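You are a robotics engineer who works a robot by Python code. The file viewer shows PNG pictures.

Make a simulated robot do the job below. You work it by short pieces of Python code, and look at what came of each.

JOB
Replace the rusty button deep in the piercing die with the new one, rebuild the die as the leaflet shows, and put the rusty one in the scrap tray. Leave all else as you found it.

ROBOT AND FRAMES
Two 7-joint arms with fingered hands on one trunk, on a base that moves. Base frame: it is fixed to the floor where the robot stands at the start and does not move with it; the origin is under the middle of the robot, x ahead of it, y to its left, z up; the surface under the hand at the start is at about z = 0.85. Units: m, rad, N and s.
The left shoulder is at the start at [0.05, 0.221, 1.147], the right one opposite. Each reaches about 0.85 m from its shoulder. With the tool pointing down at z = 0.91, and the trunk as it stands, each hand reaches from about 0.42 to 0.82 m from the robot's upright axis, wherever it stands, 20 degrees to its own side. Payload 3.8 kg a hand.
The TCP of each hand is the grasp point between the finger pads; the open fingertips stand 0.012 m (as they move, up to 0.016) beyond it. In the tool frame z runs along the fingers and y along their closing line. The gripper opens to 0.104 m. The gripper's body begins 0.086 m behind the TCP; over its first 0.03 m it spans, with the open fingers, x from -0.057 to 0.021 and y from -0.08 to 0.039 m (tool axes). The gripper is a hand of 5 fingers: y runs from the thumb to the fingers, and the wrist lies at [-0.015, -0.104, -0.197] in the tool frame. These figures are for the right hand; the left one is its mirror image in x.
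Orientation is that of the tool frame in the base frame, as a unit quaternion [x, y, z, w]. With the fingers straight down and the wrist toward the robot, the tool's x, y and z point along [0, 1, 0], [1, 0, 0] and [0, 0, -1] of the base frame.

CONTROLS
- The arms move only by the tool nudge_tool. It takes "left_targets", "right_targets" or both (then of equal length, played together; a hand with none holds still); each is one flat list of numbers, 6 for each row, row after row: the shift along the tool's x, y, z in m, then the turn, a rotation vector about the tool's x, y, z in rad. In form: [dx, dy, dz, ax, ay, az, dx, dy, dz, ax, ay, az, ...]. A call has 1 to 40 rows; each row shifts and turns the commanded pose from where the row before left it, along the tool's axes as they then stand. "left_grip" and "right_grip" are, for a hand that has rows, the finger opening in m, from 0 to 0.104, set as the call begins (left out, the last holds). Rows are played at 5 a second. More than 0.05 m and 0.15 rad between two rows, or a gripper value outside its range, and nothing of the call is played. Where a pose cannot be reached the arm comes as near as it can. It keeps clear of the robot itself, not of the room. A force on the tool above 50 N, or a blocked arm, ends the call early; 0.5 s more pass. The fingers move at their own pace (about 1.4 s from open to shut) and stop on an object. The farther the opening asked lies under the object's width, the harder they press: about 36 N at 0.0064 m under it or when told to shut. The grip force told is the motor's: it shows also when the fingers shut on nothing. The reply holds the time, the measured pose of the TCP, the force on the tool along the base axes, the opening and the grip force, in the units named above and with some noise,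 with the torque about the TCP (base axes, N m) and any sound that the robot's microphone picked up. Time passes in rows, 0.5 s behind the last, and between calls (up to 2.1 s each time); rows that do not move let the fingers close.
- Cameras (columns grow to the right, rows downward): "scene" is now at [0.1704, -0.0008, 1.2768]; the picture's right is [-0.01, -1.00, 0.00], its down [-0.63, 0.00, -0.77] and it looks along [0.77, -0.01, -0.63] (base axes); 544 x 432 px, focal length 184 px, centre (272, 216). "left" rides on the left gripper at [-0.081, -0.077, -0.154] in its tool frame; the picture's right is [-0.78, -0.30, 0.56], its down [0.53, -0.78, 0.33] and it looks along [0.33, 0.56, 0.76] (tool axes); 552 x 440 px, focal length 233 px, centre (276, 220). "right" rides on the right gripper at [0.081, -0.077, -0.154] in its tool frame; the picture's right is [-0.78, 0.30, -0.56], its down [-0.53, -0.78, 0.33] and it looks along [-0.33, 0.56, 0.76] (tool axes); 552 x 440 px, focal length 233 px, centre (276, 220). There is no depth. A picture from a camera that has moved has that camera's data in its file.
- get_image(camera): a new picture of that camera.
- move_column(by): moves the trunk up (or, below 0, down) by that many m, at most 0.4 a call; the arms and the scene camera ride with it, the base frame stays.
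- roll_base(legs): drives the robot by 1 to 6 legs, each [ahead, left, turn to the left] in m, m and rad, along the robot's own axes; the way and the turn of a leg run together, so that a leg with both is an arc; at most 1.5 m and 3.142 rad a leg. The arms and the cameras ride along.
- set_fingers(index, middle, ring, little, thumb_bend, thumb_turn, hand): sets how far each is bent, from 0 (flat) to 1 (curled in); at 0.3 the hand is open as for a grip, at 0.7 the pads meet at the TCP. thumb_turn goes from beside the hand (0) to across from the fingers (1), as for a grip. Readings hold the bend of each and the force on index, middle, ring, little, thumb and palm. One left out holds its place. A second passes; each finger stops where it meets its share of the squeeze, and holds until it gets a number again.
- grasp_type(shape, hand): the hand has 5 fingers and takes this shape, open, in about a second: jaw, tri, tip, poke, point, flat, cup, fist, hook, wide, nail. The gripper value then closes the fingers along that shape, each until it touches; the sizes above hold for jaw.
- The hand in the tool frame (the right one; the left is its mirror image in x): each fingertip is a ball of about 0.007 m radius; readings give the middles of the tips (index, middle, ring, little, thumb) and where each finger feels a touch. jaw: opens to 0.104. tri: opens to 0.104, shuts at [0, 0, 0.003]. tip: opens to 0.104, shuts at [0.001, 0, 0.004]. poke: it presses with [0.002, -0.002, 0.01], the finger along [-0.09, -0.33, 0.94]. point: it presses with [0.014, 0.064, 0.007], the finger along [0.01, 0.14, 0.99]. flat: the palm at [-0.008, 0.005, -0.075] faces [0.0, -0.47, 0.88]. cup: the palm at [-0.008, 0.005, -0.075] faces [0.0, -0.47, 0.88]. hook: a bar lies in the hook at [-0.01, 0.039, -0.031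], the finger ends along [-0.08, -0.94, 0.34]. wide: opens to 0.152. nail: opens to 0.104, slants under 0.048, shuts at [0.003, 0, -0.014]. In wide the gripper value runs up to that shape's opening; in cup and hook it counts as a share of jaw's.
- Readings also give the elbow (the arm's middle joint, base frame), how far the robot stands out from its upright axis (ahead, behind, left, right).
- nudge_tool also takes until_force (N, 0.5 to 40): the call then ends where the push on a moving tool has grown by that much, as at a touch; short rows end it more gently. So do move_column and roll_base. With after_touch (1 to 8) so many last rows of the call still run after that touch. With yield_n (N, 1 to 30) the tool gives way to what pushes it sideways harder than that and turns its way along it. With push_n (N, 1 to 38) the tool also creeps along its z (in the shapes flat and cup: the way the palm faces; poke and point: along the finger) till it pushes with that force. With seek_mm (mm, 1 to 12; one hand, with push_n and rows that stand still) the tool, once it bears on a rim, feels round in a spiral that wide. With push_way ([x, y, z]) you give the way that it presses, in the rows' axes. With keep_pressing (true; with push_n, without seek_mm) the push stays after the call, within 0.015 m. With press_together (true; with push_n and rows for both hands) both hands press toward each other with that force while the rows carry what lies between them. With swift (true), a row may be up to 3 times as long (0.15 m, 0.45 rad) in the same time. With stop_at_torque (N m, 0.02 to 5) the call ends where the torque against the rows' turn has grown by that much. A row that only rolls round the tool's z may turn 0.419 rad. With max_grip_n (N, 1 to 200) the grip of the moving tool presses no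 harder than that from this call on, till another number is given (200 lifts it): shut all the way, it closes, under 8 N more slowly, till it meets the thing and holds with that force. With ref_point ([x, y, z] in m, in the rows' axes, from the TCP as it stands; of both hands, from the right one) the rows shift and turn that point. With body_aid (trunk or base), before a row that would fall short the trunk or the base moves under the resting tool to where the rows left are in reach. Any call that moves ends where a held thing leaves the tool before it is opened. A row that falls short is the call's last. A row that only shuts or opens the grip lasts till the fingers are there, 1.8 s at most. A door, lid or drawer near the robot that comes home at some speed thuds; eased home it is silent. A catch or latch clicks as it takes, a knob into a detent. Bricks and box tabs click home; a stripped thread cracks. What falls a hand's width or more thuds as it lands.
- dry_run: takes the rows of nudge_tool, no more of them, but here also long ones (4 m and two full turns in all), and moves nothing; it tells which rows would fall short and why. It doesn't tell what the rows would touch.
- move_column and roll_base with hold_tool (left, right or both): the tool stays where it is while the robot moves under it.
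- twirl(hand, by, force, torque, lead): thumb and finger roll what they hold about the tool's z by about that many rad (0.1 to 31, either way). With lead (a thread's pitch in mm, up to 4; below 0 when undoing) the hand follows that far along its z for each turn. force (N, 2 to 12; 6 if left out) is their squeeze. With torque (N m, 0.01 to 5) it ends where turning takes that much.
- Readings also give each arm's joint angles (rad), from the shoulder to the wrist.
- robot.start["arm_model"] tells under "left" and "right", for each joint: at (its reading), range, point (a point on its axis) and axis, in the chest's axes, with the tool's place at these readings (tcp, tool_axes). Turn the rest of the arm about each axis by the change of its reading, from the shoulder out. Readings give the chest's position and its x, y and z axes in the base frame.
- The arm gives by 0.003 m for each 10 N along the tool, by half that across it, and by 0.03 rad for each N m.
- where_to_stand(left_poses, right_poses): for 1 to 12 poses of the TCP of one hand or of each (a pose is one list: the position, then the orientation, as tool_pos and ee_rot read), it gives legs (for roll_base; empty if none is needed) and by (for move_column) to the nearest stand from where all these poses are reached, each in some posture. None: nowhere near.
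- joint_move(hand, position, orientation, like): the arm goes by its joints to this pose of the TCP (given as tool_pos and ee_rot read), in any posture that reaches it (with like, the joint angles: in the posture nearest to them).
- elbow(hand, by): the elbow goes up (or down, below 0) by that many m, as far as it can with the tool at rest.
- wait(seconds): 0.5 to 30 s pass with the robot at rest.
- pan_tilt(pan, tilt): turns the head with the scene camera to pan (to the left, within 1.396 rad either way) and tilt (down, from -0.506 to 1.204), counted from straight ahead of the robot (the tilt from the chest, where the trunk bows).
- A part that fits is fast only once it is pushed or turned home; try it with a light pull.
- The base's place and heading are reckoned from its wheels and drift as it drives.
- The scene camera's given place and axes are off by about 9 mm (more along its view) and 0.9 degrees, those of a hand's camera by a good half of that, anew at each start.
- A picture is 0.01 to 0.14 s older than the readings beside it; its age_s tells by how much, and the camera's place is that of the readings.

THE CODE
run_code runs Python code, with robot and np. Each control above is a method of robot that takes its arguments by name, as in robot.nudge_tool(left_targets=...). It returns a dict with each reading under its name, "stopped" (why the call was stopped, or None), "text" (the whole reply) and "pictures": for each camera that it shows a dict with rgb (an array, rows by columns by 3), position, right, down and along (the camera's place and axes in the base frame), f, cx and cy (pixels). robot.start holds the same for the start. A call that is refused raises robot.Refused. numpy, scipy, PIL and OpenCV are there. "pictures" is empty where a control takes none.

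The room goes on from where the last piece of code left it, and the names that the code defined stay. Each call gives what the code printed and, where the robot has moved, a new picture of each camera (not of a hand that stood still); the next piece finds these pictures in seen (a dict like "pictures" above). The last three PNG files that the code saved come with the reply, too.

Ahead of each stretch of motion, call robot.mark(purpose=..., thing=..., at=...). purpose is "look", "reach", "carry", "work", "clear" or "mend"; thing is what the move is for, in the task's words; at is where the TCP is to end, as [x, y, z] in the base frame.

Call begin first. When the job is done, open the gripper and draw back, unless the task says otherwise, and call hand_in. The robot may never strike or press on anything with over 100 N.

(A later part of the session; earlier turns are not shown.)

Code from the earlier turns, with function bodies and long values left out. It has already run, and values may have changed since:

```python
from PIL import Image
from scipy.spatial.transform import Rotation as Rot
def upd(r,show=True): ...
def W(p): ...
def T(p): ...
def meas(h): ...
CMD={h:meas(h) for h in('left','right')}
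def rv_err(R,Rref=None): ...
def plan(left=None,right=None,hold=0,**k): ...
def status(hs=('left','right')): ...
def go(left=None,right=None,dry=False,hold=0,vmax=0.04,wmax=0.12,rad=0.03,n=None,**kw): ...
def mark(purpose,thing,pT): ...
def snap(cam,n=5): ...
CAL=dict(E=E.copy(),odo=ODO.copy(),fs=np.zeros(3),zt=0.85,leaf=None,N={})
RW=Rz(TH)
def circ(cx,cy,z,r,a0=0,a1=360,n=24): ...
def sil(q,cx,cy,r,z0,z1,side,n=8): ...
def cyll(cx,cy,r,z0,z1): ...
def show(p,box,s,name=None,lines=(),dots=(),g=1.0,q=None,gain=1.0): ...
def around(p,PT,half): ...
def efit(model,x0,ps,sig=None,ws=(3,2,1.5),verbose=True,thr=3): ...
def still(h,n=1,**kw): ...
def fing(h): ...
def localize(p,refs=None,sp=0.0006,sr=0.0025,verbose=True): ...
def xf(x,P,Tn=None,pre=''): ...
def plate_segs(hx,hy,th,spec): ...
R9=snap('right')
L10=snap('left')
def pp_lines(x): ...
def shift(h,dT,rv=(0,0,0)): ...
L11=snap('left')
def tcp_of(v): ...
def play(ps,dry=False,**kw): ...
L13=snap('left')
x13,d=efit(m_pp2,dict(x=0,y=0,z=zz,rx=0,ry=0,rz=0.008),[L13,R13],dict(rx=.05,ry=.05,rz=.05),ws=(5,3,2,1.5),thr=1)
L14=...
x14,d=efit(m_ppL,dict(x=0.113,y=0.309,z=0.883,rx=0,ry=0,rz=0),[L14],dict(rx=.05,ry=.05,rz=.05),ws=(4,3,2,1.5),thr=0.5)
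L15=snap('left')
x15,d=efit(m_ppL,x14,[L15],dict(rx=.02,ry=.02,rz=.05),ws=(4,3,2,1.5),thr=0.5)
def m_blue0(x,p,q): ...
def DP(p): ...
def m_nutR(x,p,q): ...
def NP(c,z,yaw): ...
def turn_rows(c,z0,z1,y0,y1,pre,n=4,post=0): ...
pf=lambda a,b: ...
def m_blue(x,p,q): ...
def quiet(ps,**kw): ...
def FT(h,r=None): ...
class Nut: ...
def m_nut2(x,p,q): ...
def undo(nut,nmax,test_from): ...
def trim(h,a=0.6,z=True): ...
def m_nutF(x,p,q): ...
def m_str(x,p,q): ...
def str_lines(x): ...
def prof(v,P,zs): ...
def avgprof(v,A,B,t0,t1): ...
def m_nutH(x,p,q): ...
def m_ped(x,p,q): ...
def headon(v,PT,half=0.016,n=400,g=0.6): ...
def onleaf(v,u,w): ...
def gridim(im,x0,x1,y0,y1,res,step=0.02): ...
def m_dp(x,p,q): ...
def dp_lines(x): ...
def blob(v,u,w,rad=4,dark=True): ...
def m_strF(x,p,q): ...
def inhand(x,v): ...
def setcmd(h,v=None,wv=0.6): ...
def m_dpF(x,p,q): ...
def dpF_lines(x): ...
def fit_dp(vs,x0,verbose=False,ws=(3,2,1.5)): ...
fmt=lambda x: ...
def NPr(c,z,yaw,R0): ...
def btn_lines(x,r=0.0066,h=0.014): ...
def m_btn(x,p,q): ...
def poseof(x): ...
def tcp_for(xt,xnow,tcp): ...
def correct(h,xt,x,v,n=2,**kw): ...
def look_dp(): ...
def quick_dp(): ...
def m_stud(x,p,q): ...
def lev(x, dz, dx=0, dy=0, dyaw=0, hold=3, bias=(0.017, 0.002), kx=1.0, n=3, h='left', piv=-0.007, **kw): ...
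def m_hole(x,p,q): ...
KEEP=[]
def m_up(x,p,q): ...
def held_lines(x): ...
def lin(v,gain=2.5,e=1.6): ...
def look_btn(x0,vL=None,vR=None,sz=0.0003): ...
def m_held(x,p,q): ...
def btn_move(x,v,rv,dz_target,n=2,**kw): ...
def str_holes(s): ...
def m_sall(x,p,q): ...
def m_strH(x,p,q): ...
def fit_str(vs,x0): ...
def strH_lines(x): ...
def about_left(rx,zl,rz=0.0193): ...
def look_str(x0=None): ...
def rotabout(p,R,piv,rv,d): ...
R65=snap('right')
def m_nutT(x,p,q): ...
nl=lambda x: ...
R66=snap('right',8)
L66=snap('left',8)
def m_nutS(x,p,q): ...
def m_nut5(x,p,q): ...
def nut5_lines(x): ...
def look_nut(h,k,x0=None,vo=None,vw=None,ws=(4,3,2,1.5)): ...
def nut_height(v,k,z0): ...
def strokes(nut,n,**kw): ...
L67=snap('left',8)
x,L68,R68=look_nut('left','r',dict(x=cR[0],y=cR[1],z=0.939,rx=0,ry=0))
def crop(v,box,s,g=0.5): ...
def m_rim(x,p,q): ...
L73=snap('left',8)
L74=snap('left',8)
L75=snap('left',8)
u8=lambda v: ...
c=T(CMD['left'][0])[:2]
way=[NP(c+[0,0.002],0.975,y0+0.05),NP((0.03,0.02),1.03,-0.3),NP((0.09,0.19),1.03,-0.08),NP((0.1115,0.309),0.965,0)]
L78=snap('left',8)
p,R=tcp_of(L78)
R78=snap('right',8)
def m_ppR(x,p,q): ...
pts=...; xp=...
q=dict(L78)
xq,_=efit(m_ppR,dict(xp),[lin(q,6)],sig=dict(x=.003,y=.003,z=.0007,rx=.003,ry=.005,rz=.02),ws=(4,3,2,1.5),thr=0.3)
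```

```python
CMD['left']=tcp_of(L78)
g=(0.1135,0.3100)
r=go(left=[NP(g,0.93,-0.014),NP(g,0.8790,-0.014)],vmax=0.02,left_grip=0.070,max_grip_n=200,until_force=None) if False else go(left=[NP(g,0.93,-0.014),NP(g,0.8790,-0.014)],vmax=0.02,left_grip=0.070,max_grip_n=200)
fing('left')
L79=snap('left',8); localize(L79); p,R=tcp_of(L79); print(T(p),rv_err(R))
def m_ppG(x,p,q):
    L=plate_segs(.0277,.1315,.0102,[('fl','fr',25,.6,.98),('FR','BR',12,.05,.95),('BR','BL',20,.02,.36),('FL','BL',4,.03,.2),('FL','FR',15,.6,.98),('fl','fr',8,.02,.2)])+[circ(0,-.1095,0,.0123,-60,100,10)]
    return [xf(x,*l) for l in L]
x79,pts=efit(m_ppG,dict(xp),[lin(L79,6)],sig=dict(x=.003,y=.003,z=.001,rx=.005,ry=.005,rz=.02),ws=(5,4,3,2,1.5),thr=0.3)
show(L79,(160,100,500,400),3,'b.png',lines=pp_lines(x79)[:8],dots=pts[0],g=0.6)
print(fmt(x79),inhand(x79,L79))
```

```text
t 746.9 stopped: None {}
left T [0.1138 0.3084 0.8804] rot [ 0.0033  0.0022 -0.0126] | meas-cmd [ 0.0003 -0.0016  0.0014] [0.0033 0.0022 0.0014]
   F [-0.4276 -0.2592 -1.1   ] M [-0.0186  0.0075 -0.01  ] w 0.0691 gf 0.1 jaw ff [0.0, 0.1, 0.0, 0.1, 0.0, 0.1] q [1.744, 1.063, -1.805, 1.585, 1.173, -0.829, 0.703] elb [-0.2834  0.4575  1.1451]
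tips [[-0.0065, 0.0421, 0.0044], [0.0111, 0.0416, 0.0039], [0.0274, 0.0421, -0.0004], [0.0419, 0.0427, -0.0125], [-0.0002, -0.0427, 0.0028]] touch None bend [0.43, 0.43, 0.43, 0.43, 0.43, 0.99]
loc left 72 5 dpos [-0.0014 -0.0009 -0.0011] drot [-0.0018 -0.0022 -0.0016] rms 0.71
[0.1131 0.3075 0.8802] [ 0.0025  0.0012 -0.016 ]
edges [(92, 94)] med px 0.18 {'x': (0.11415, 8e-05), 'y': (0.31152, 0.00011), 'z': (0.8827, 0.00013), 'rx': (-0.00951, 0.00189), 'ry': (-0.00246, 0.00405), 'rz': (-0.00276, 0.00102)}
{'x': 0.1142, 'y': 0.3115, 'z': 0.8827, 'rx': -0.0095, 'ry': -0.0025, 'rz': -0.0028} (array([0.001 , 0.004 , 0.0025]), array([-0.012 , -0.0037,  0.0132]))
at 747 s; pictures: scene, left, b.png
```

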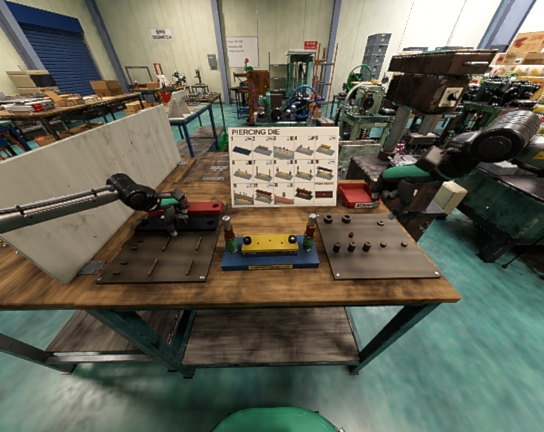

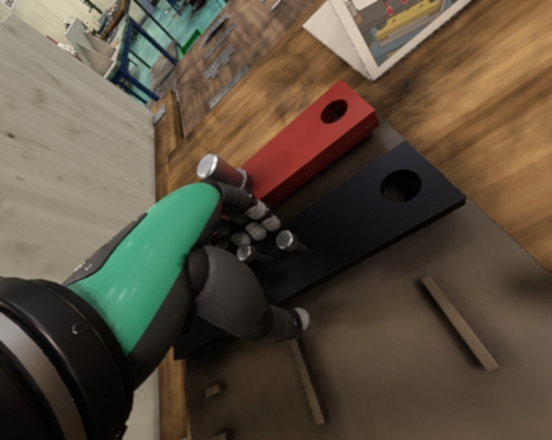

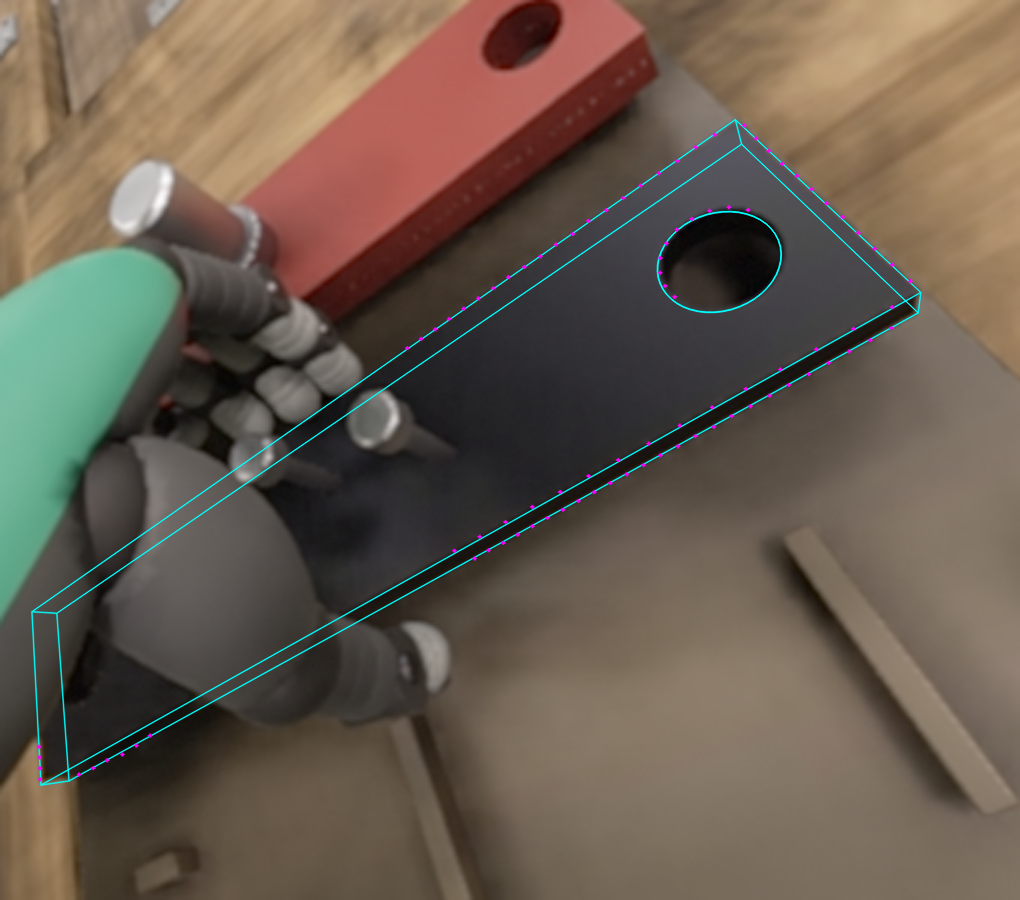

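```python
t_=shift('left',[0,0.0024,-0.0008])
r=play({'left':[t_]*7},left_grip=0.0,max_grip_n=200); fing('left')
L80=snap('left',8); localize(L80); 
x80,pts=efit(m_ppG,dict(x79),[lin(L80,6)],sig=dict(x=.003,y=.003,z=.001,rx=.01,ry=.01,rz=.02),ws=(5,4,3,2,1.5),thr=0.3)
print(fmt(x80),inhand(x80,L80))
show(L80,(160,100,500,400),3,'b.png',lines=pp_lines(x80)[:8],dots=pts[0],g=0.6)
```

```text
t 748.8 stopped: None {'left_mean force': [0.51, -0.3, -0.1], 'right_mean force': [-0.14, 0.28, -0.08]}
left T [0.114 0.311 0.88 ] rot [ 0.0039  0.005  -0.0198] | meas-cmd [ 0.0005 -0.0014  0.0018] [ 0.0039  0.005  -0.0058]
   F [ 0.7402 -1.3756  0.1   ] M [-0.0296  0.0335 -0.19  ] w 0.0415 gf 36.0 jaw ff [19.2, 11.5, 4.6, 0.0, 35.3, 0.0] q [1.742, 1.066, -1.801, 1.58, 1.185, -0.826, 0.684] elb [-0.2848  0.4584  1.1439]
tips [[-0.0058, 0.0331, 0.0044], [0.0108, 0.0326, 0.0037], [0.0269, 0.0335, 0.0006], [0.0415, 0.0281, -0.012], [0.0002, -0.031, 0.0035]] touch [[-0.0062, 0.0283, 0.0047], [0.0106, 0.0294, 0.0041], [0.027, 0.028, 0.0005], None, [-0.0005, -0.0271, 0.0033]] bend [0.5, 0.5, 0.5, 0.56, 0.55, 1.0]
loc left 72 0 dpos [-0.0006 -0.0011 -0.0003] drot [ 0.0005 -0.0008 -0.0001] rms 0.6
edges [(93, 94)] med px 0.14 {'x': (0.11372, 8e-05), 'y': (0.3118, 0.00015), 'z': (0.88278, 0.00014), 'rx': (-0.01533, 0.0025), 'ry': (0.0113, 0.0051), 'rz': (-0.00206, 0.00121)}
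{'x': 0.1137, 'y': 0.3118, 'z': 0.8828, 'rx': -0.0153, 'ry': 0.0113, 'rz': -0.0021} (array([0.0007, 0.0022, 0.0031]), array([-0.0169,  0.0085,  0.0176]))
at 749 s; pictures: scene, left, b.png
```

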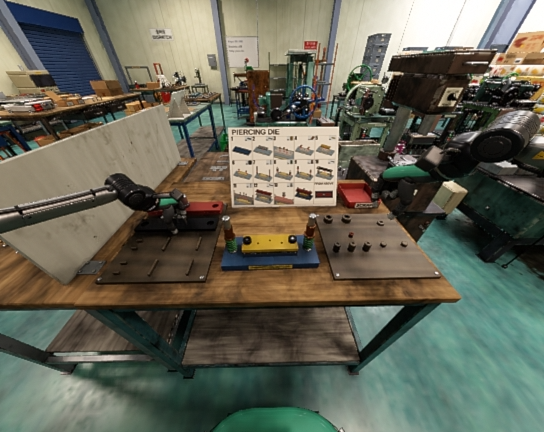

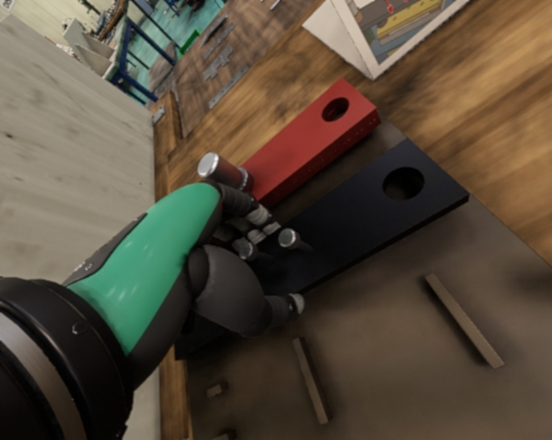

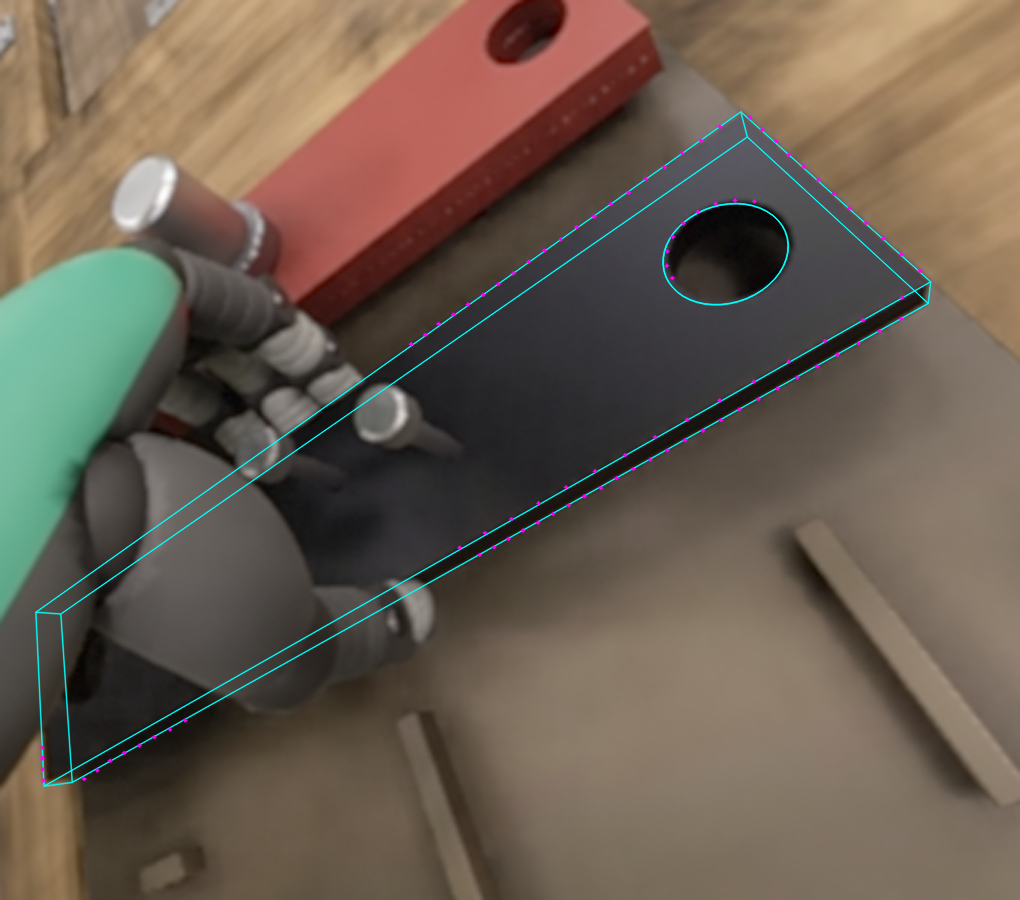

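```python
mark('carry','black punch plate',[0.004,0.0,0.9425])
r=go(left=[shift('left',[0,0,0.062])],vmax=0.012); fing('left')
L81=snap('left',8); localize(L81)
p,R=tcp_of(L81); 
def carry_est(x,v0,v1):
    p0,R0=tcp_of(v0); p1,R1=tcp_of(v1); pn,Rn=poseof(x); D=R1@R0.T; pp=T(p1+D@(pn-p0)); rv=Rot.from_matrix(RW.T@D@Rn).as_rotvec()
    return dict(x=pp[0],y=pp[1],z=pp[2],rx=rv[0],ry=rv[1],rz=rv[2])
x0=carry_est(x80,L80,L81); x0['z']-=0.0008
x81,pts=efit(m_ppG,x0,[lin(L81,6)],sig=dict(x=.002,y=.002,z=.0015,rx=.03,ry=.03,rz=.03),ws=(6,5,4,3,2,1.5),thr=0.3)
print(fmt(x81),inhand(x81,L81))
show(L81,(160,100,500,400),3,'b.png',lines=pp_lines(x81),dots=pts[0],g=0.6)
S81=snap('scene',6); show(S81,(120,170,240,260),8,'c.png',g=0.6)
```

```text
t 751.2 stopped: None {}
left T [0.1151 0.3114 0.9422] rot [ 0.0027  0.0067 -0.0142] | meas-cmd [ 0.0016 -0.001   0.002 ] [ 0.0028  0.0067 -0.0002]
   F [  0.0565   0.4084 -13.3   ] M [-0.0148  0.0167 -0.01  ] w 0.0403 gf 36.3 jaw ff [18.7, 11.1, 5.1, 0.1, 35.1, 0.0] q [1.829, 1.082, -1.747, 1.604, 1.26, -0.951, 0.63] elb [-0.2915  0.4601  1.1638]
tips [[-0.0052, 0.033, 0.0034], [0.0108, 0.0326, 0.0037], [0.0281, 0.0319, -0.0001], [0.0415, 0.0281, -0.012], [-0.0014, -0.0306, 0.0035]] touch [[-0.0056, 0.0286, 0.0033], [0.011, 0.0275, 0.005], [0.0282, 0.0277, 0.0], None, [-0.0017, -0.0271, 0.0033]] bend [0.5, 0.5, 0.51, 0.56, 0.55, 1.0]
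loc left 62 52 dpos [-0.0016 -0.0013 -0.0008] drot [-0.0027  0.0006 -0.0023] rms 0.79
edges [(72, 94)] med px 0.19 {'x': (0.11246, 0.00013), 'y': (0.31307, 0.00016), 'z': (0.94504, 0.00017), 'rx': (-0.01724, 0.00297), 'ry': (-0.08316, 0.00653), 'rz': (0.02366, 0.00186)}
{'x': 0.1125, 'y': 0.3131, 'z': 0.945, 'rx': -0.0172, 'ry': -0.0832, 'rz': 0.0237} (array([-0.0023,  0.0028,  0.0035]), array([-0.0166, -0.0885,  0.0388]))
at 751 s; pictures: scene, left, b.png, c.png
```

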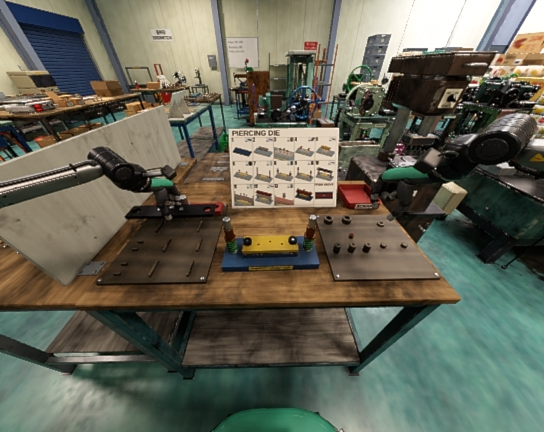

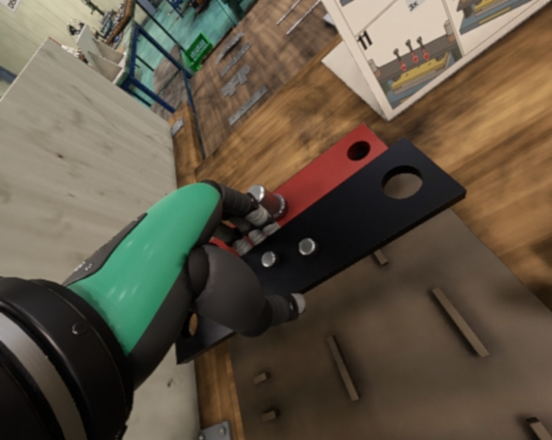

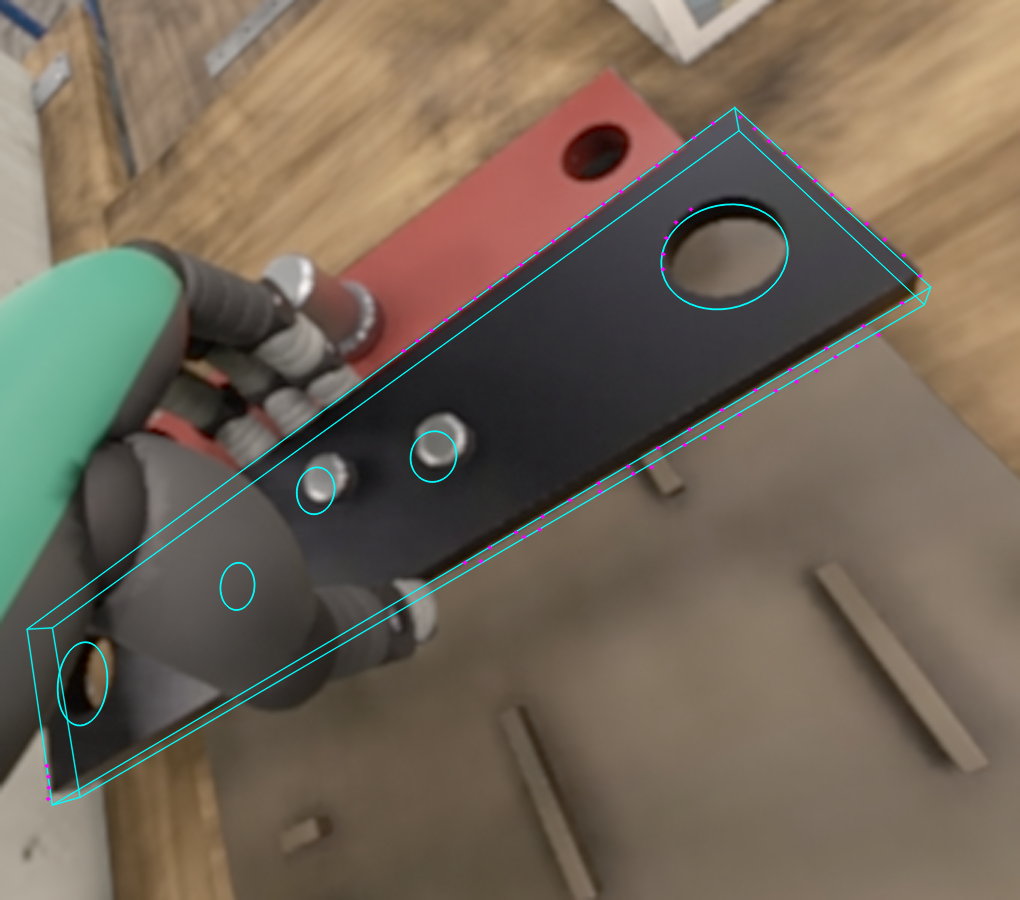

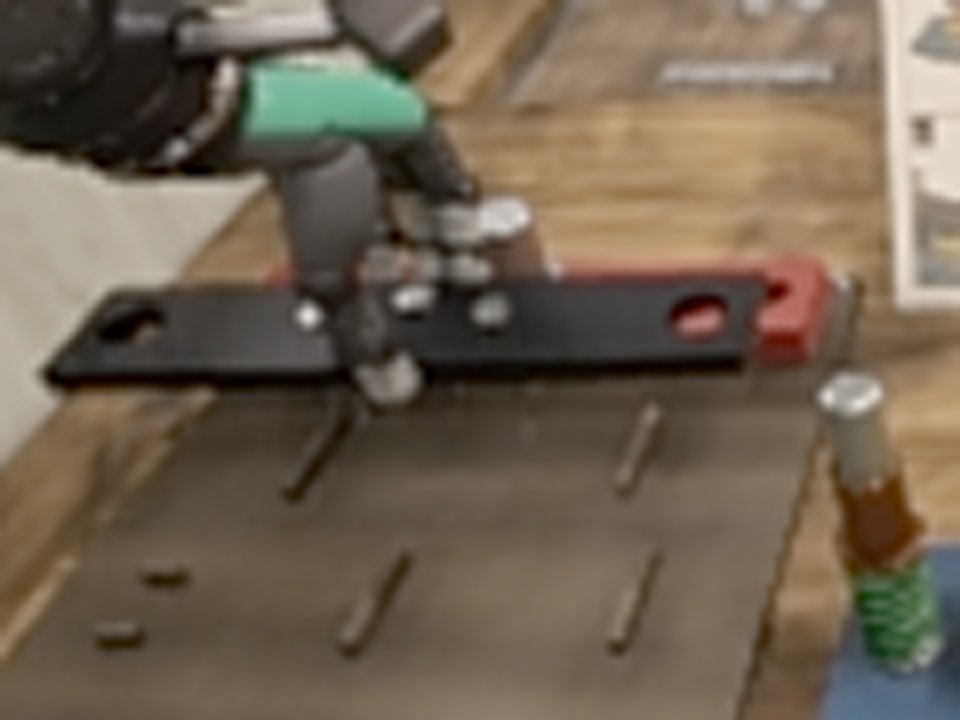

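```python
PH=dict(hx=.0277,hy=.1315,th=.0102,hole=.1095,r=.0123)
def m_ppH(x,p,q):
    L=plate_segs(PH['hx'],PH['hy'],PH['th'],[('fl','fr',25,.6,.98),('FR','BR',12,.05,.95),('BR','BL',20,.02,.40),('FL','BL',4,.03,.2),('fl','fr',10,.03,.25)])
    L+=[circ(0,-PH['hole'],0,PH['r'],120,230,10),circ(0,-PH['hole'],-PH['th'],PH['r'],-60,50,10)]
    return [xf(x,*l) for l in L]
x0=carry_est(x80,L80,L81); x0['z']-=0.0015
x81,pts=efit(m_ppH,x0,[lin(L81,6)],sig=dict(x=.002,y=.002,z=.002,rx=.03,ry=.03,rz=.03),ws=(6,5,4,3,2,1.5),thr=0.3)
print(fmt(x81),inhand(x81,L81))
show(L81,(160,100,500,400),3,'b.png',lines=pp_lines(x81),dots=pts[0],g=0.6)
xx,pts=efit(m_ppH,x13,[lin(L13,6)],sig=dict(x=.002,y=.002,z=.002,rx=.03,ry=.03,rz=.03),ws=(4,3,2,1.5),thr=0.3); print(fmt(xx),fmt(x13))
```

```text
edges [(91, 91)] med px 0.05 {'x': (0.11551, 7e-05), 'y': (0.31194, 0.00014), 'z': (0.94292, 0.00014), 'rx': (-0.00601, 0.00264), 'ry': (-0.00429, 0.00588), 'rz': (0.02989, 0.00109)}
{'x': 0.1155, 'y': 0.3119, 'z': 0.9429, 'rx': -0.006, 'ry': -0.0043, 'rz': 0.0299} (array([0.0008, 0.0017, 0.0014]), array([-0.006 , -0.0096,  0.0451]))
edges [(89, 91)] med px 0.09 {'x': (0.00239, 8e-05), 'y': (0.00479, 0.00012), 'z': (1.02689, 0.00015), 'rx': (-0.02644, 0.00254), 'ry': (-0.00629, 0.00589), 'rz': (0.01501, 0.00119)}
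{'x': 0.0024, 'y': 0.0048, 'z': 1.0269, 'rx': -0.0264, 'ry': -0.0063, 'rz': 0.015} {'x': -0.0003, 'y': 0.0017, 'z': 1.0276, 'rx': -0.0139, 'ry': -0.0265, 'rz': 0.019}
at 751 s; pictures: b.png
```

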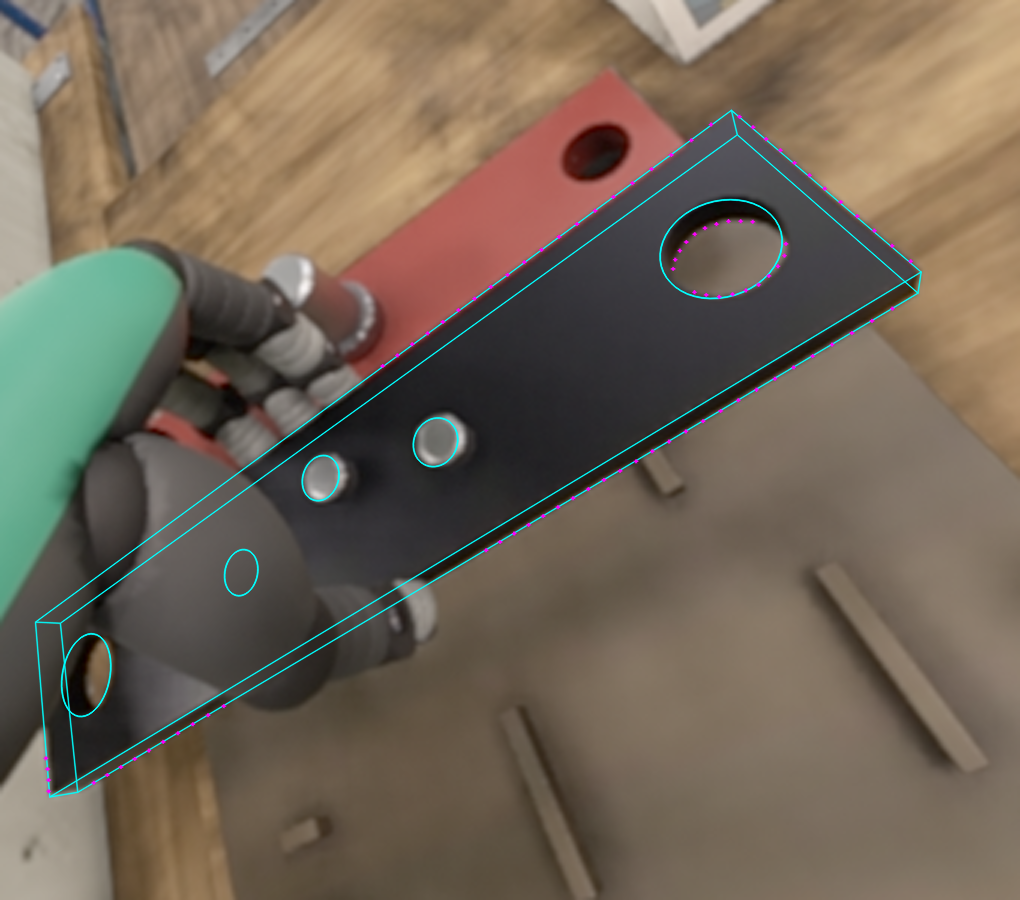

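```python
POST={'l':np.array([0.00269,0.11113]),'r':np.array([0.00691,-0.10783])}
def post_lines(k,c=None):
    c=POST[k] if c is None else c
    return cyll(*c,0.009,0.965,0.9955)+cyll(*c,0.012,0.935,0.965)+cyll(*c,0.016,0.932,0.935)
A=[]
for v,k in ((L67,'l'),(R78,'r'),(L73,'r')):
    bx=around(v,[*POST[k],0.965],45)
    A.append(np.vstack([show(v,bx,5,g=0.7),show(v,bx,5,g=0.7,lines=post_lines(k))]))
Image.fromarray(np.hstack(A)).save('a.png')
```

```text
at 751 s; pictures: a.png
```

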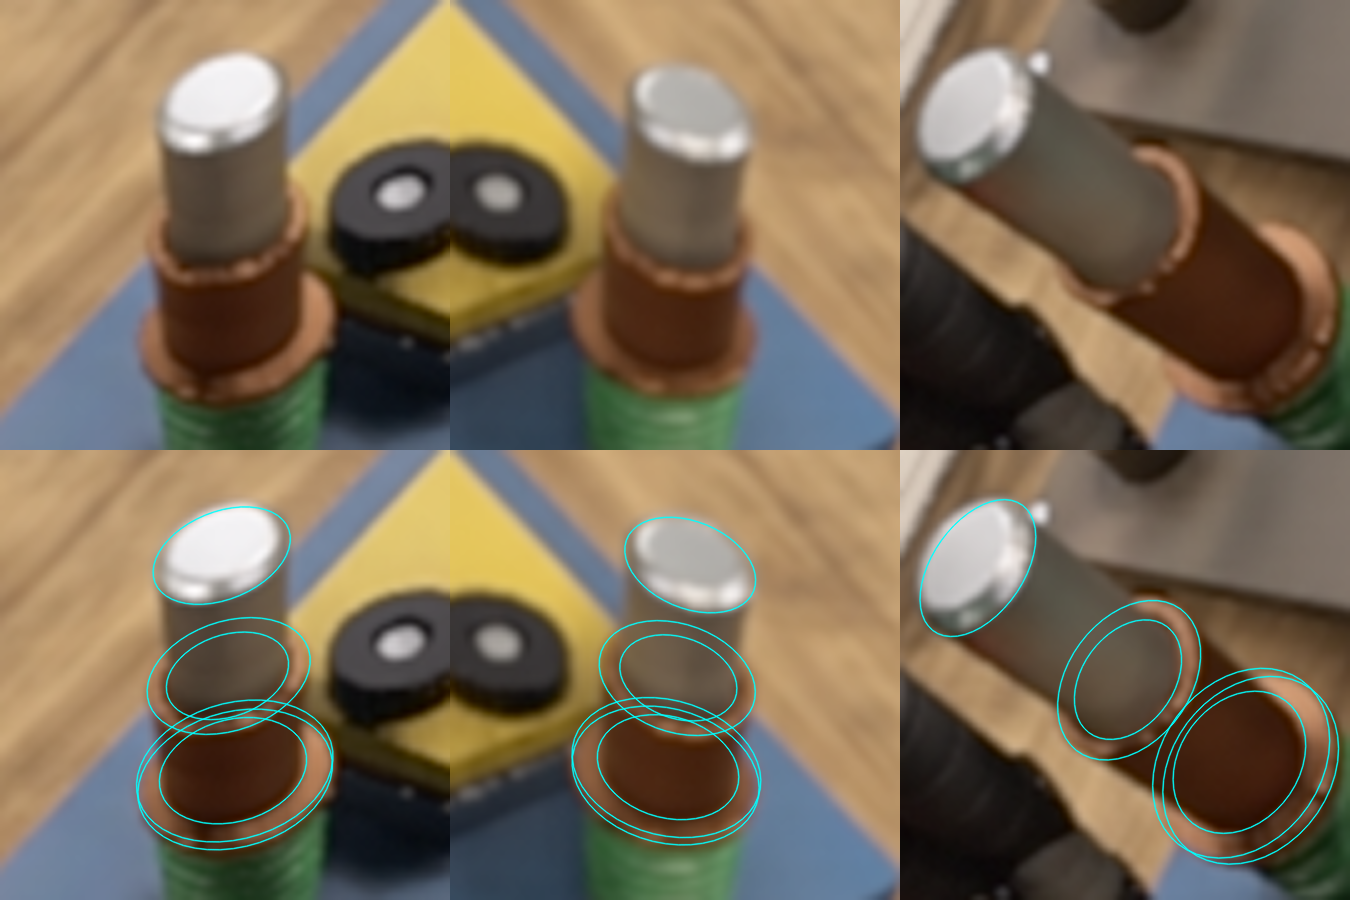

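```python
def m_bush(x,p,q):
    o=T(q['position']); a=np.degrees(np.arctan2(o[1]-x['y'],o[0]-x['x']))
    L=[sil(q,x['x'],x['y'],x['r'],0.950,0.963,s,8) for s in(-1,1)]+[sil(q,x['x']+x['dx'],x['y']+x['dy'],x['rp'],0.982,0.994,s,8) for s in(-1,1)]
    L+=[circ(x['x'],x['y'],x['z'],x['r'],a-60,a+60,12)]
    return L
BU={}
for k,vs in (('r',[R78,L73,L74,L75,L68]),('l',[L67,L66,R66,R65])):
    x,pts=efit(m_bush,dict(x=POST[k][0],y=POST[k][1],z=0.9645,r=0.012,rp=0.0088,dx=0,dy=0),[lin(v,2.5) for v in vs],sig=dict(x=.002,y=.002,z=.001,r=.0005,rp=.0005,dx=.0005,dy=.0005),ws=(3,2,1.5),thr=0.6)
    BU[k]=x
    A=[show(v,around(v,[*POST[k],0.968],50),3,g=0.7,lines=post_lines(k,[x['x'],x['y']]),dots=d) for v,d in zip(vs,pts)]
    Image.fromarray(np.hstack(A)).save(k+'.png')
print(np.hypot(BU['l']['x']-BU['r']['x'],BU['l']['y']-BU['r']['y']))
```

```text
edges [(39, 44), (38, 44), (41, 44), (39, 44), (37, 44)] med px 0.15 {'x': (0.00724, 5e-05), 'y': (-0.10786, 5e-05), 'z': (0.96433, 0.00014), 'r': (0.01181, 3e-05), 'rp': (0.0088, 2e-05), 'dx': (-0.00039, 6e-05), 'dy': (0.00013, 6e-05)}
edges [(40, 44), (35, 44), (38, 44), (0, 44)] med px 0.14 {'x': (0.00254, 7e-05), 'y': (0.11137, 5e-05), 'z': (0.96517, 0.00017), 'r': (0.0117, 4e-05), 'rp': (0.00878, 4e-05), 'dx': (4e-05, 0.0001), 'dy': (-0.00034, 8e-05)}
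0.21927451025131608
at 751 s; pictures: r.png, l.png
```

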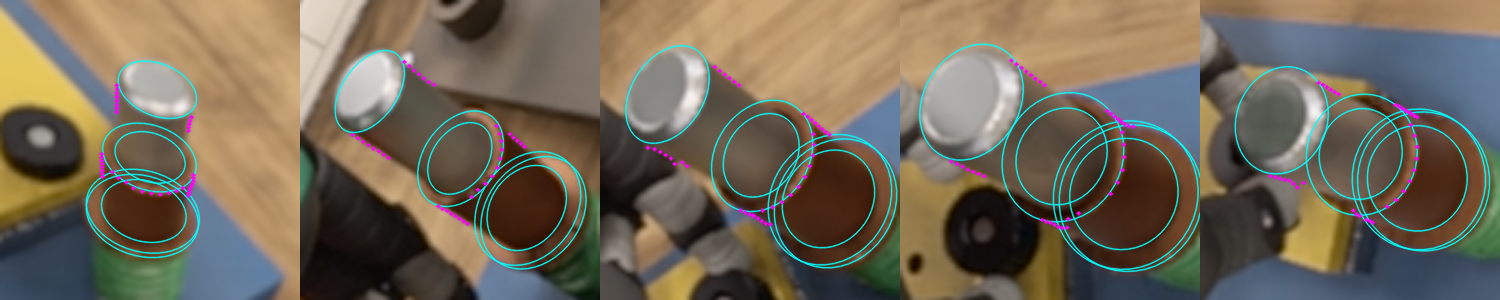

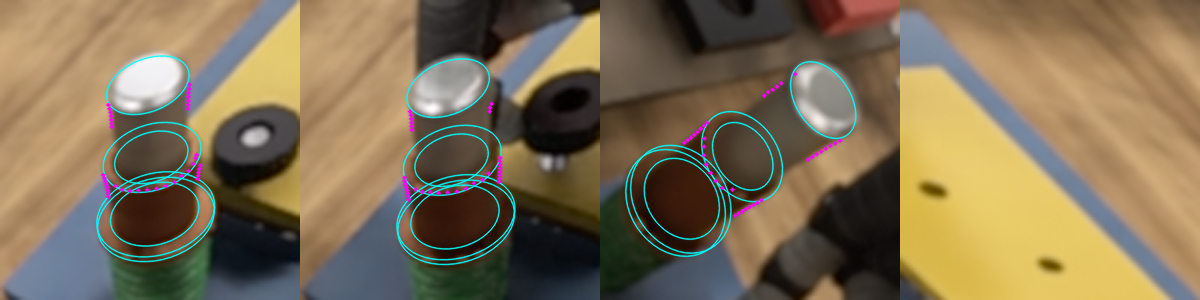

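```python
bl_,br_=np.array([BU['l']['x'],BU['l']['y']]),np.array([BU['r']['x'],BU['r']['y']])
BC=(bl_+br_)/2; BY=np.arctan2(-(bl_-br_)[0],(bl_-br_)[1]); print(BC,BY)
def XT(z,**k): return dict(dict(x=BC[0],y=BC[1],z=z,rx=0,ry=0,rz=BY),**k)
CMD['left']=tcp_of(L81)
gH=tcp_for(XT(1.0195),x81,CMD['left']); print(T(gH[0]),rv_err(gH[1]))
way=[(W([0.112,0.25,0.995]),CMD['left'][1]),(W([0.09,0.10,1.032]),gH[1]),(W([0.05,0.01,1.032]),gH[1]),gH]
ps=plan(way,None,vmax=0.03,rad=0.04)
for p,R in ps['left']: 
    pT=T(p); d=min(np.hypot(pT[0]+dx-bl_[0],pT[1]+dy-bl_[1]) for dx,dy in((-0.004,0.035),(0.006,0.002),(-0.004,-0.031)))
    print(pT.round(3),'punch-post',round(d,3))
play(ps,dry=True)
```

```text
[0.0049 0.0018] 0.021424705089003918
[0.004  0.0001 1.0181] [ 0.0059  0.0096 -0.0237]
[0.114 0.302 0.949] punch-post 0.192
[0.114 0.285 0.964] punch-post 0.178
[0.112 0.262 0.982] punch-post 0.16
[0.11  0.238 0.995] punch-post 0.141
[0.106 0.212 1.004] punch-post 0.122
[0.102 0.184 1.011] punch-post 0.105
[0.098 0.157 1.018] punch-post 0.093
[0.094 0.129 1.025] punch-post 0.089
[0.088 0.102 1.029] punch-post 0.085
[0.079 0.075 1.032] punch-post 0.072
[0.067 0.049 1.032] punch-post 0.067
[0.055 0.024 1.032] punch-post 0.072
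[0.036 0.008 1.028] punch-post 0.075
[0.015 0.002 1.021] punch-post 0.074
[0.004 0.    1.018] punch-post 0.076
15 rows: every row is in reach
at 751 s; pictures: scene
```

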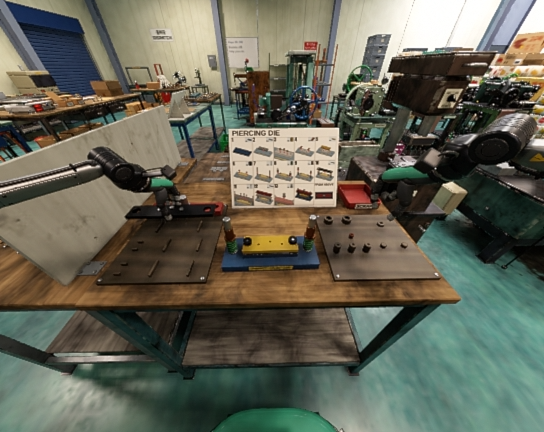

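```python
r=go(left=way,vmax=0.03,rad=0.04); fing('left')
def m_ppB(x,p,q):
    if p['cam']=='left': L=plate_segs(PH['hx'],PH['hy'],PH['th'],[('fl','fr',25,.6,.98),('FR','BR',12,.05,.95),('BR','BL',20,.02,.40),('FL','BL',4,.03,.2),('fl','fr',10,.03,.25)])+([circ(0,-PH['hole'],0,PH['r'],120,230,10),circ(0,-PH['hole'],-PH['th'],PH['r'],-60,50,10)] if p.get('holes',True) else [])
    else: L=plate_segs(PH['hx'],PH['hy'],PH['th'],[('BR','BL',20,.02,.4),('fl','fr',16,.55,.98),('fr','br',10,.05,.95)])+([circ(0,-PH['hole'],0,PH['r'],170,290,10),circ(0,-PH['hole'],-PH['th'],PH['r'],0,110,10)] if p.get('holes',True) else [])
    return [xf(x,*l) for l in L]
def ends(x,th,hole=0.1095):
    P=xf(x,np.array([[0,hole,-th],[0,-hole,-th]]))
    return 'L off',((P[0,:2]-bl_)*1000).round(2),'z',P[0,2].round(4),'R off',((P[1,:2]-br_)*1000).round(2),'z',P[1,2].round(4)
def look_pp(xprev,vprev,holes=True,ws=(6,5,4,3,2,1.5),views=None):
    if views is None:
        vl=snap('left',8); vr=snap('right',8); localize(vl); localize(vr)
    else: vl,vr=views
    x0=carry_est(xprev,vprev,vl); a,b=lin(vl,6),lin(vr,6); a['holes']=b['holes']=holes
    sg=dict(x=.002,y=.002,z=.002,rx=.03,ry=.03,rz=.03)
    x1,_=efit(m_ppB,x0,[a],sig=sg,ws=ws,thr=0.3,verbose=False); print('left only',fmt(x1),*ends(x1,PH['th']))
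    x,pts=efit(m_ppB,x1,[a,b],sig=sg,ws=(3,2,1.5),thr=0.3)
    print('both',fmt(x),*ends(x,PH['th'])); print('inhand',inhand(x,vl),'tcp',T(tcp_of(vl)[0]))
    PL=post_lines('l',bl_)[1:4:2]+post_lines('r',br_)[1:4:2]
    show(vl,(160,100,500,400),3,'b.png',lines=pp_lines(x)+PL,dots=pts[0],g=0.6)
    show(vr,(0,0,220,240),4,'c.png',lines=pp_lines(x)+PL,dots=pts[1],g=0.6)
    return x,vl,vr
x82,L82,R82=look_pp(x81,L81)
```

```text
t 754.8 stopped: None {}
left T [0.0065 0.0003 1.0172] rot [ 0.0116  0.0078 -0.0198] | meas-cmd [ 0.0024  0.0002 -0.0009] [ 0.0057 -0.0019  0.0039]
   F [ -0.2229  -0.0181 -13.1   ] M [-0.0093  0.0037 -0.02  ] w 0.04 gf 35.8 jaw ff [19.3, 10.1, 4.1, 0.0, 33.7, 0.1] q [2.007, 0.497, -1.677, 1.887, 1.194, -1.412, 1.412] elb [-0.1936  0.3319  1.2262]
tips [[-0.0058, 0.0328, 0.0044], [0.0105, 0.0327, 0.0038], [0.0281, 0.0319, -0.0001], [0.0415, 0.0281, -0.012], [-0.0022, -0.0314, 0.0032]] touch [[-0.0058, 0.0286, 0.0035], [0.0101, 0.0272, 0.0055], [0.0266, 0.0269, 0.0], None, [-0.0023, -0.027, 0.0032]] bend [0.5, 0.5, 0.51, 0.56, 0.55, 0.99]
loc left 220 992 dpos [ 0.0002  0.0009 -0.0003] drot [ 0.0003 -0.0004  0.0005] rms 0.44
loc right 161 824 dpos [0.0013 0.0007 0.0005] drot [ 0.0001  0.001  -0.0005] rms 0.46
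left only {'x': 0.0071, 'y': 0.0017, 'z': 1.0169, 'rx': 0.0121, 'ry': -0.0045, 'rz': 0.0404} L off [ 0.13 -0.14] z 1.0081 R off [4.29 0.28] z 1.0054
edges [(87, 91), (62, 66)] med px 0.12 {'x': (0.0072, 6e-05), 'y': (0.00101, 4e-05), 'z': (1.01651, 9e-05), 'rx': (0.02376, 0.00089), 'ry': (-0.02695, 0.00285), 'rz': (0.04428, 0.00058)}
both {'x': 0.0072, 'y': 0.001, 'z': 1.0165, 'rx': 0.0238, 'ry': -0.0269, 'rz': 0.0443} L off [ 0.04 -0.75] z 1.0089 R off [ 5.11 -0.25] z 1.0038
inhand (array([ 0.0009, -0.    ,  0.0006]), array([ 0.0124, -0.0329,  0.0656])) tcp [0.0063 0.001  1.016 ]
at 755 s; pictures: scene, left, b.png, c.png
```

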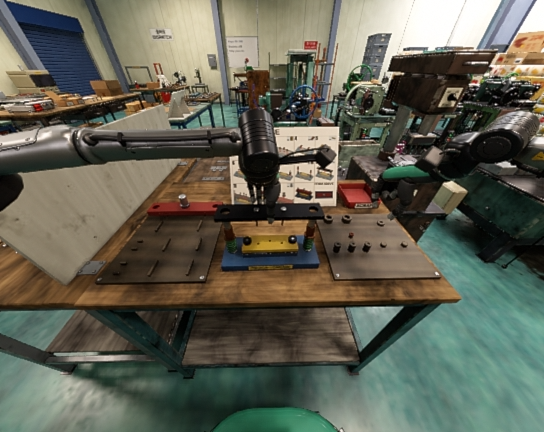

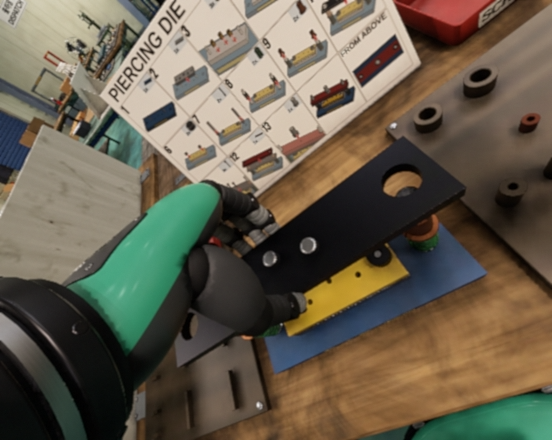

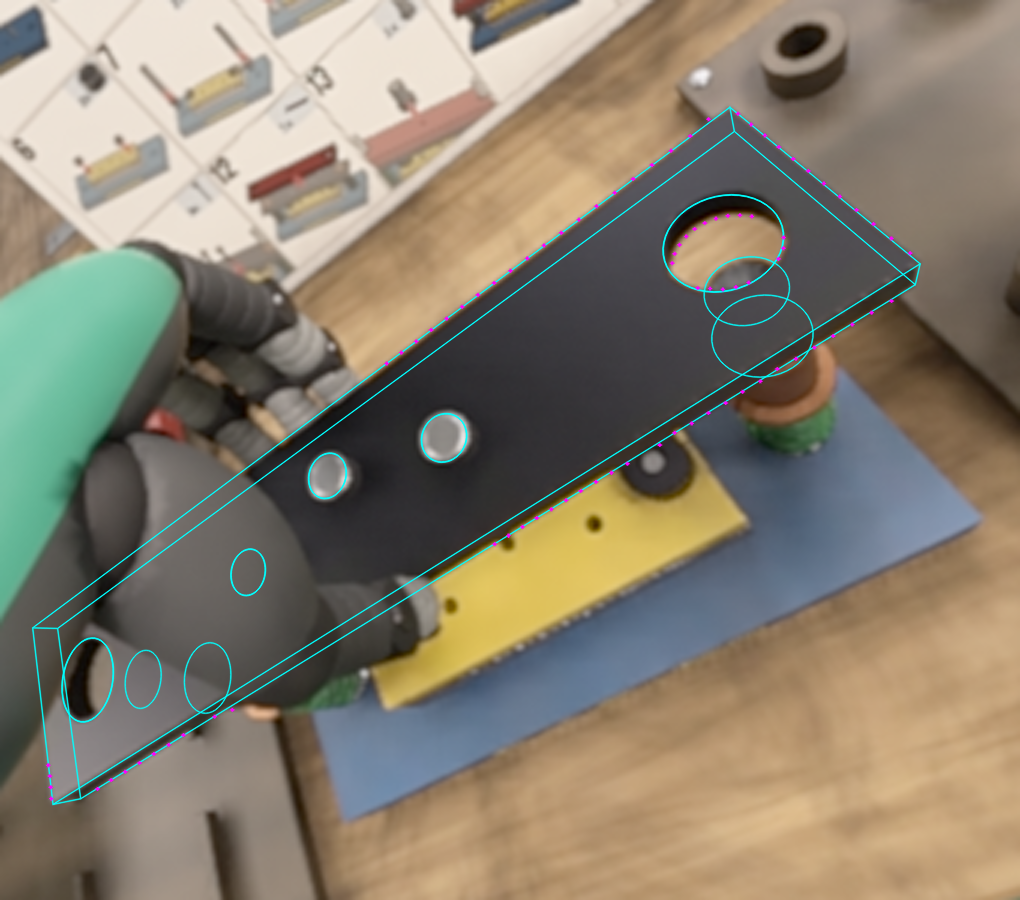

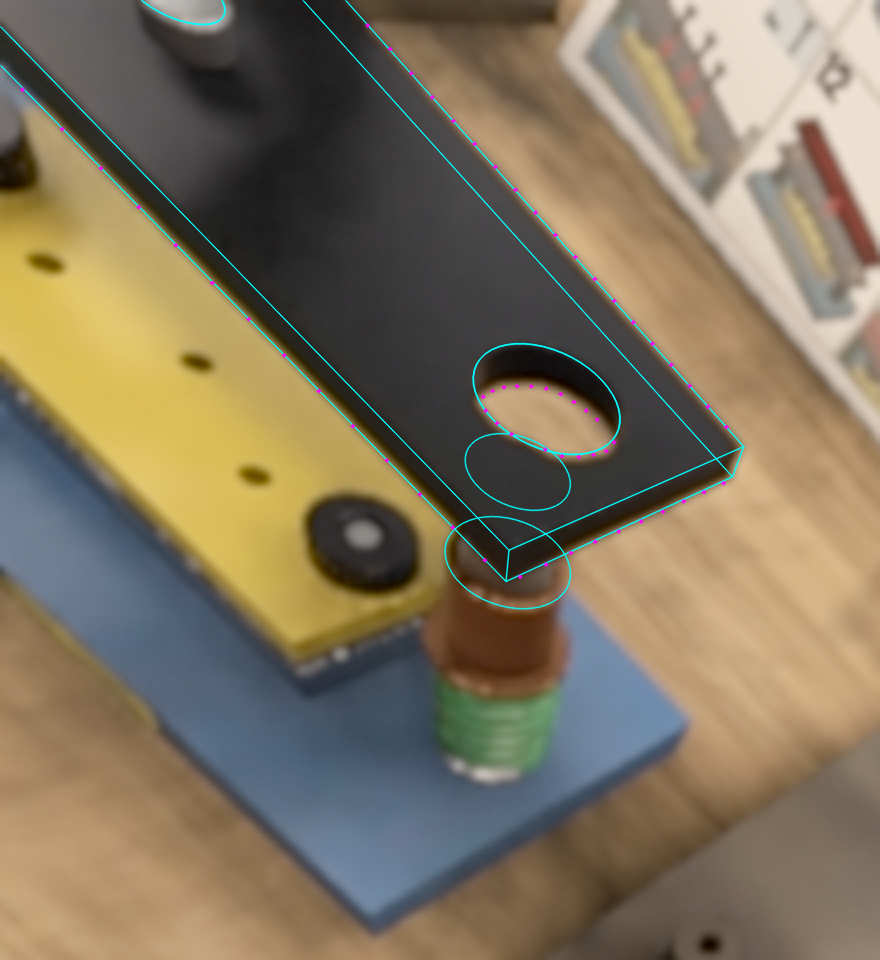

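```python
sg=dict(x=.004,y=.004,z=.002,rx=.03,ry=.03,rz=.03)
for nm,vl,vr in (('10/9',L10,R9),('11/9',L11,R9)):
    print(nm,id(vl) in CAL['N'],CAL['N'].get(id(vl)),id(vr) in CAL['N'])
    localize(vl); localize(vr)
    a,b=lin(vl,6),lin(vr,6); a['holes']=b['holes']=False
    x0=dict(x=0.002,y=0.002,z=0.9455,rx=0,ry=0,rz=0)
    x1,p1=efit(m_ppB,x0,[a],sig=sg,ws=(6,5,4,3,2,1.5),thr=0.3); print(fmt(x1))
    x2,p2=efit(m_ppB,x1,[a,b],sig=sg,ws=(4,3,2,1.5),thr=0.3); print(fmt(x2))
show(vl,(160,100,500,400),3,'b.png',lines=pp_lines(x2),dots=p2[0],g=0.6)
show(vr,(0,0,220,240),4,'c.png',lines=pp_lines(x2),dots=p2[1],g=0.6)
```

```text
10/9 True [ 0.0005  0.0007 -0.0001  0.0009 -0.0009  0.0006] True
loc left 339 768 dpos [ 0.0008  0.0005 -0.0001] drot [ 0.0005 -0.0011  0.0006] rms 0.5
loc right 546 790 dpos [0.0003 0.0002 0.0006] drot [ 0.     -0.0011 -0.0001] rms 0.41
edges [(68, 71)] med px 0.06 {'x': (0.00136, 8e-05), 'y': (0.00347, 0.00028), 'z': (0.94526, 0.00025), 'rx': (-0.00799, 0.00562), 'ry': (0.00261, 0.01291), 'rz': (-0.00176, 0.00196)}
{'x': 0.0014, 'y': 0.0035, 'z': 0.9453, 'rx': -0.008, 'ry': 0.0026, 'rz': -0.0018}
edges [(70, 71), (42, 46)] med px 0.1 {'x': (0.00144, 6e-05), 'y': (0.00298, 6e-05), 'z': (0.94491, 0.00011), 'rx': (0.00125, 0.00135), 'ry': (-0.01602, 0.00452), 'rz': (0.00115, 0.00066)}
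{'x': 0.0014, 'y': 0.003, 'z': 0.9449, 'rx': 0.0012, 'ry': -0.016, 'rz': 0.0011}
11/9 True [ 0.0004  0.0001 -0.0011 -0.001   0.0002 -0.001 ] True
loc left 344 782 dpos [ 0.     -0.0001 -0.001 ] drot [-0.0002  0.001  -0.001 ] rms 0.49
loc right 546 790 dpos [0.0003 0.0002 0.0006] drot [ 0.     -0.0011 -0.0001] rms 0.41
edges [(66, 71)] med px 0.09 {'x': (0.00104, 0.0001), 'y': (0.00366, 0.0003), 'z': (0.94656, 0.0003), 'rx': (-0.00546, 0.00569), 'ry': (0.02074, 0.01246), 'rz': (-0.0007, 0.00212)}
{'x': 0.001, 'y': 0.0037, 'z': 0.9466, 'rx': -0.0055, 'ry': 0.0207, 'rz': -0.0007}
edges [(66, 71), (42, 46)] med px 0.09 {'x': (0.00121, 7e-05), 'y': (0.00288, 6e-05), 'z': (0.94595, 0.00016), 'rx': (0.00892, 0.00157), 'ry': (-0.00533, 0.00432), 'rz': (0.00386, 0.00073)}
{'x': 0.0012, 'y': 0.0029, 'z': 0.946, 'rx': 0.0089, 'ry': -0.0053, 'rz': 0.0039}
at 755 s; pictures: b.png, c.png
```

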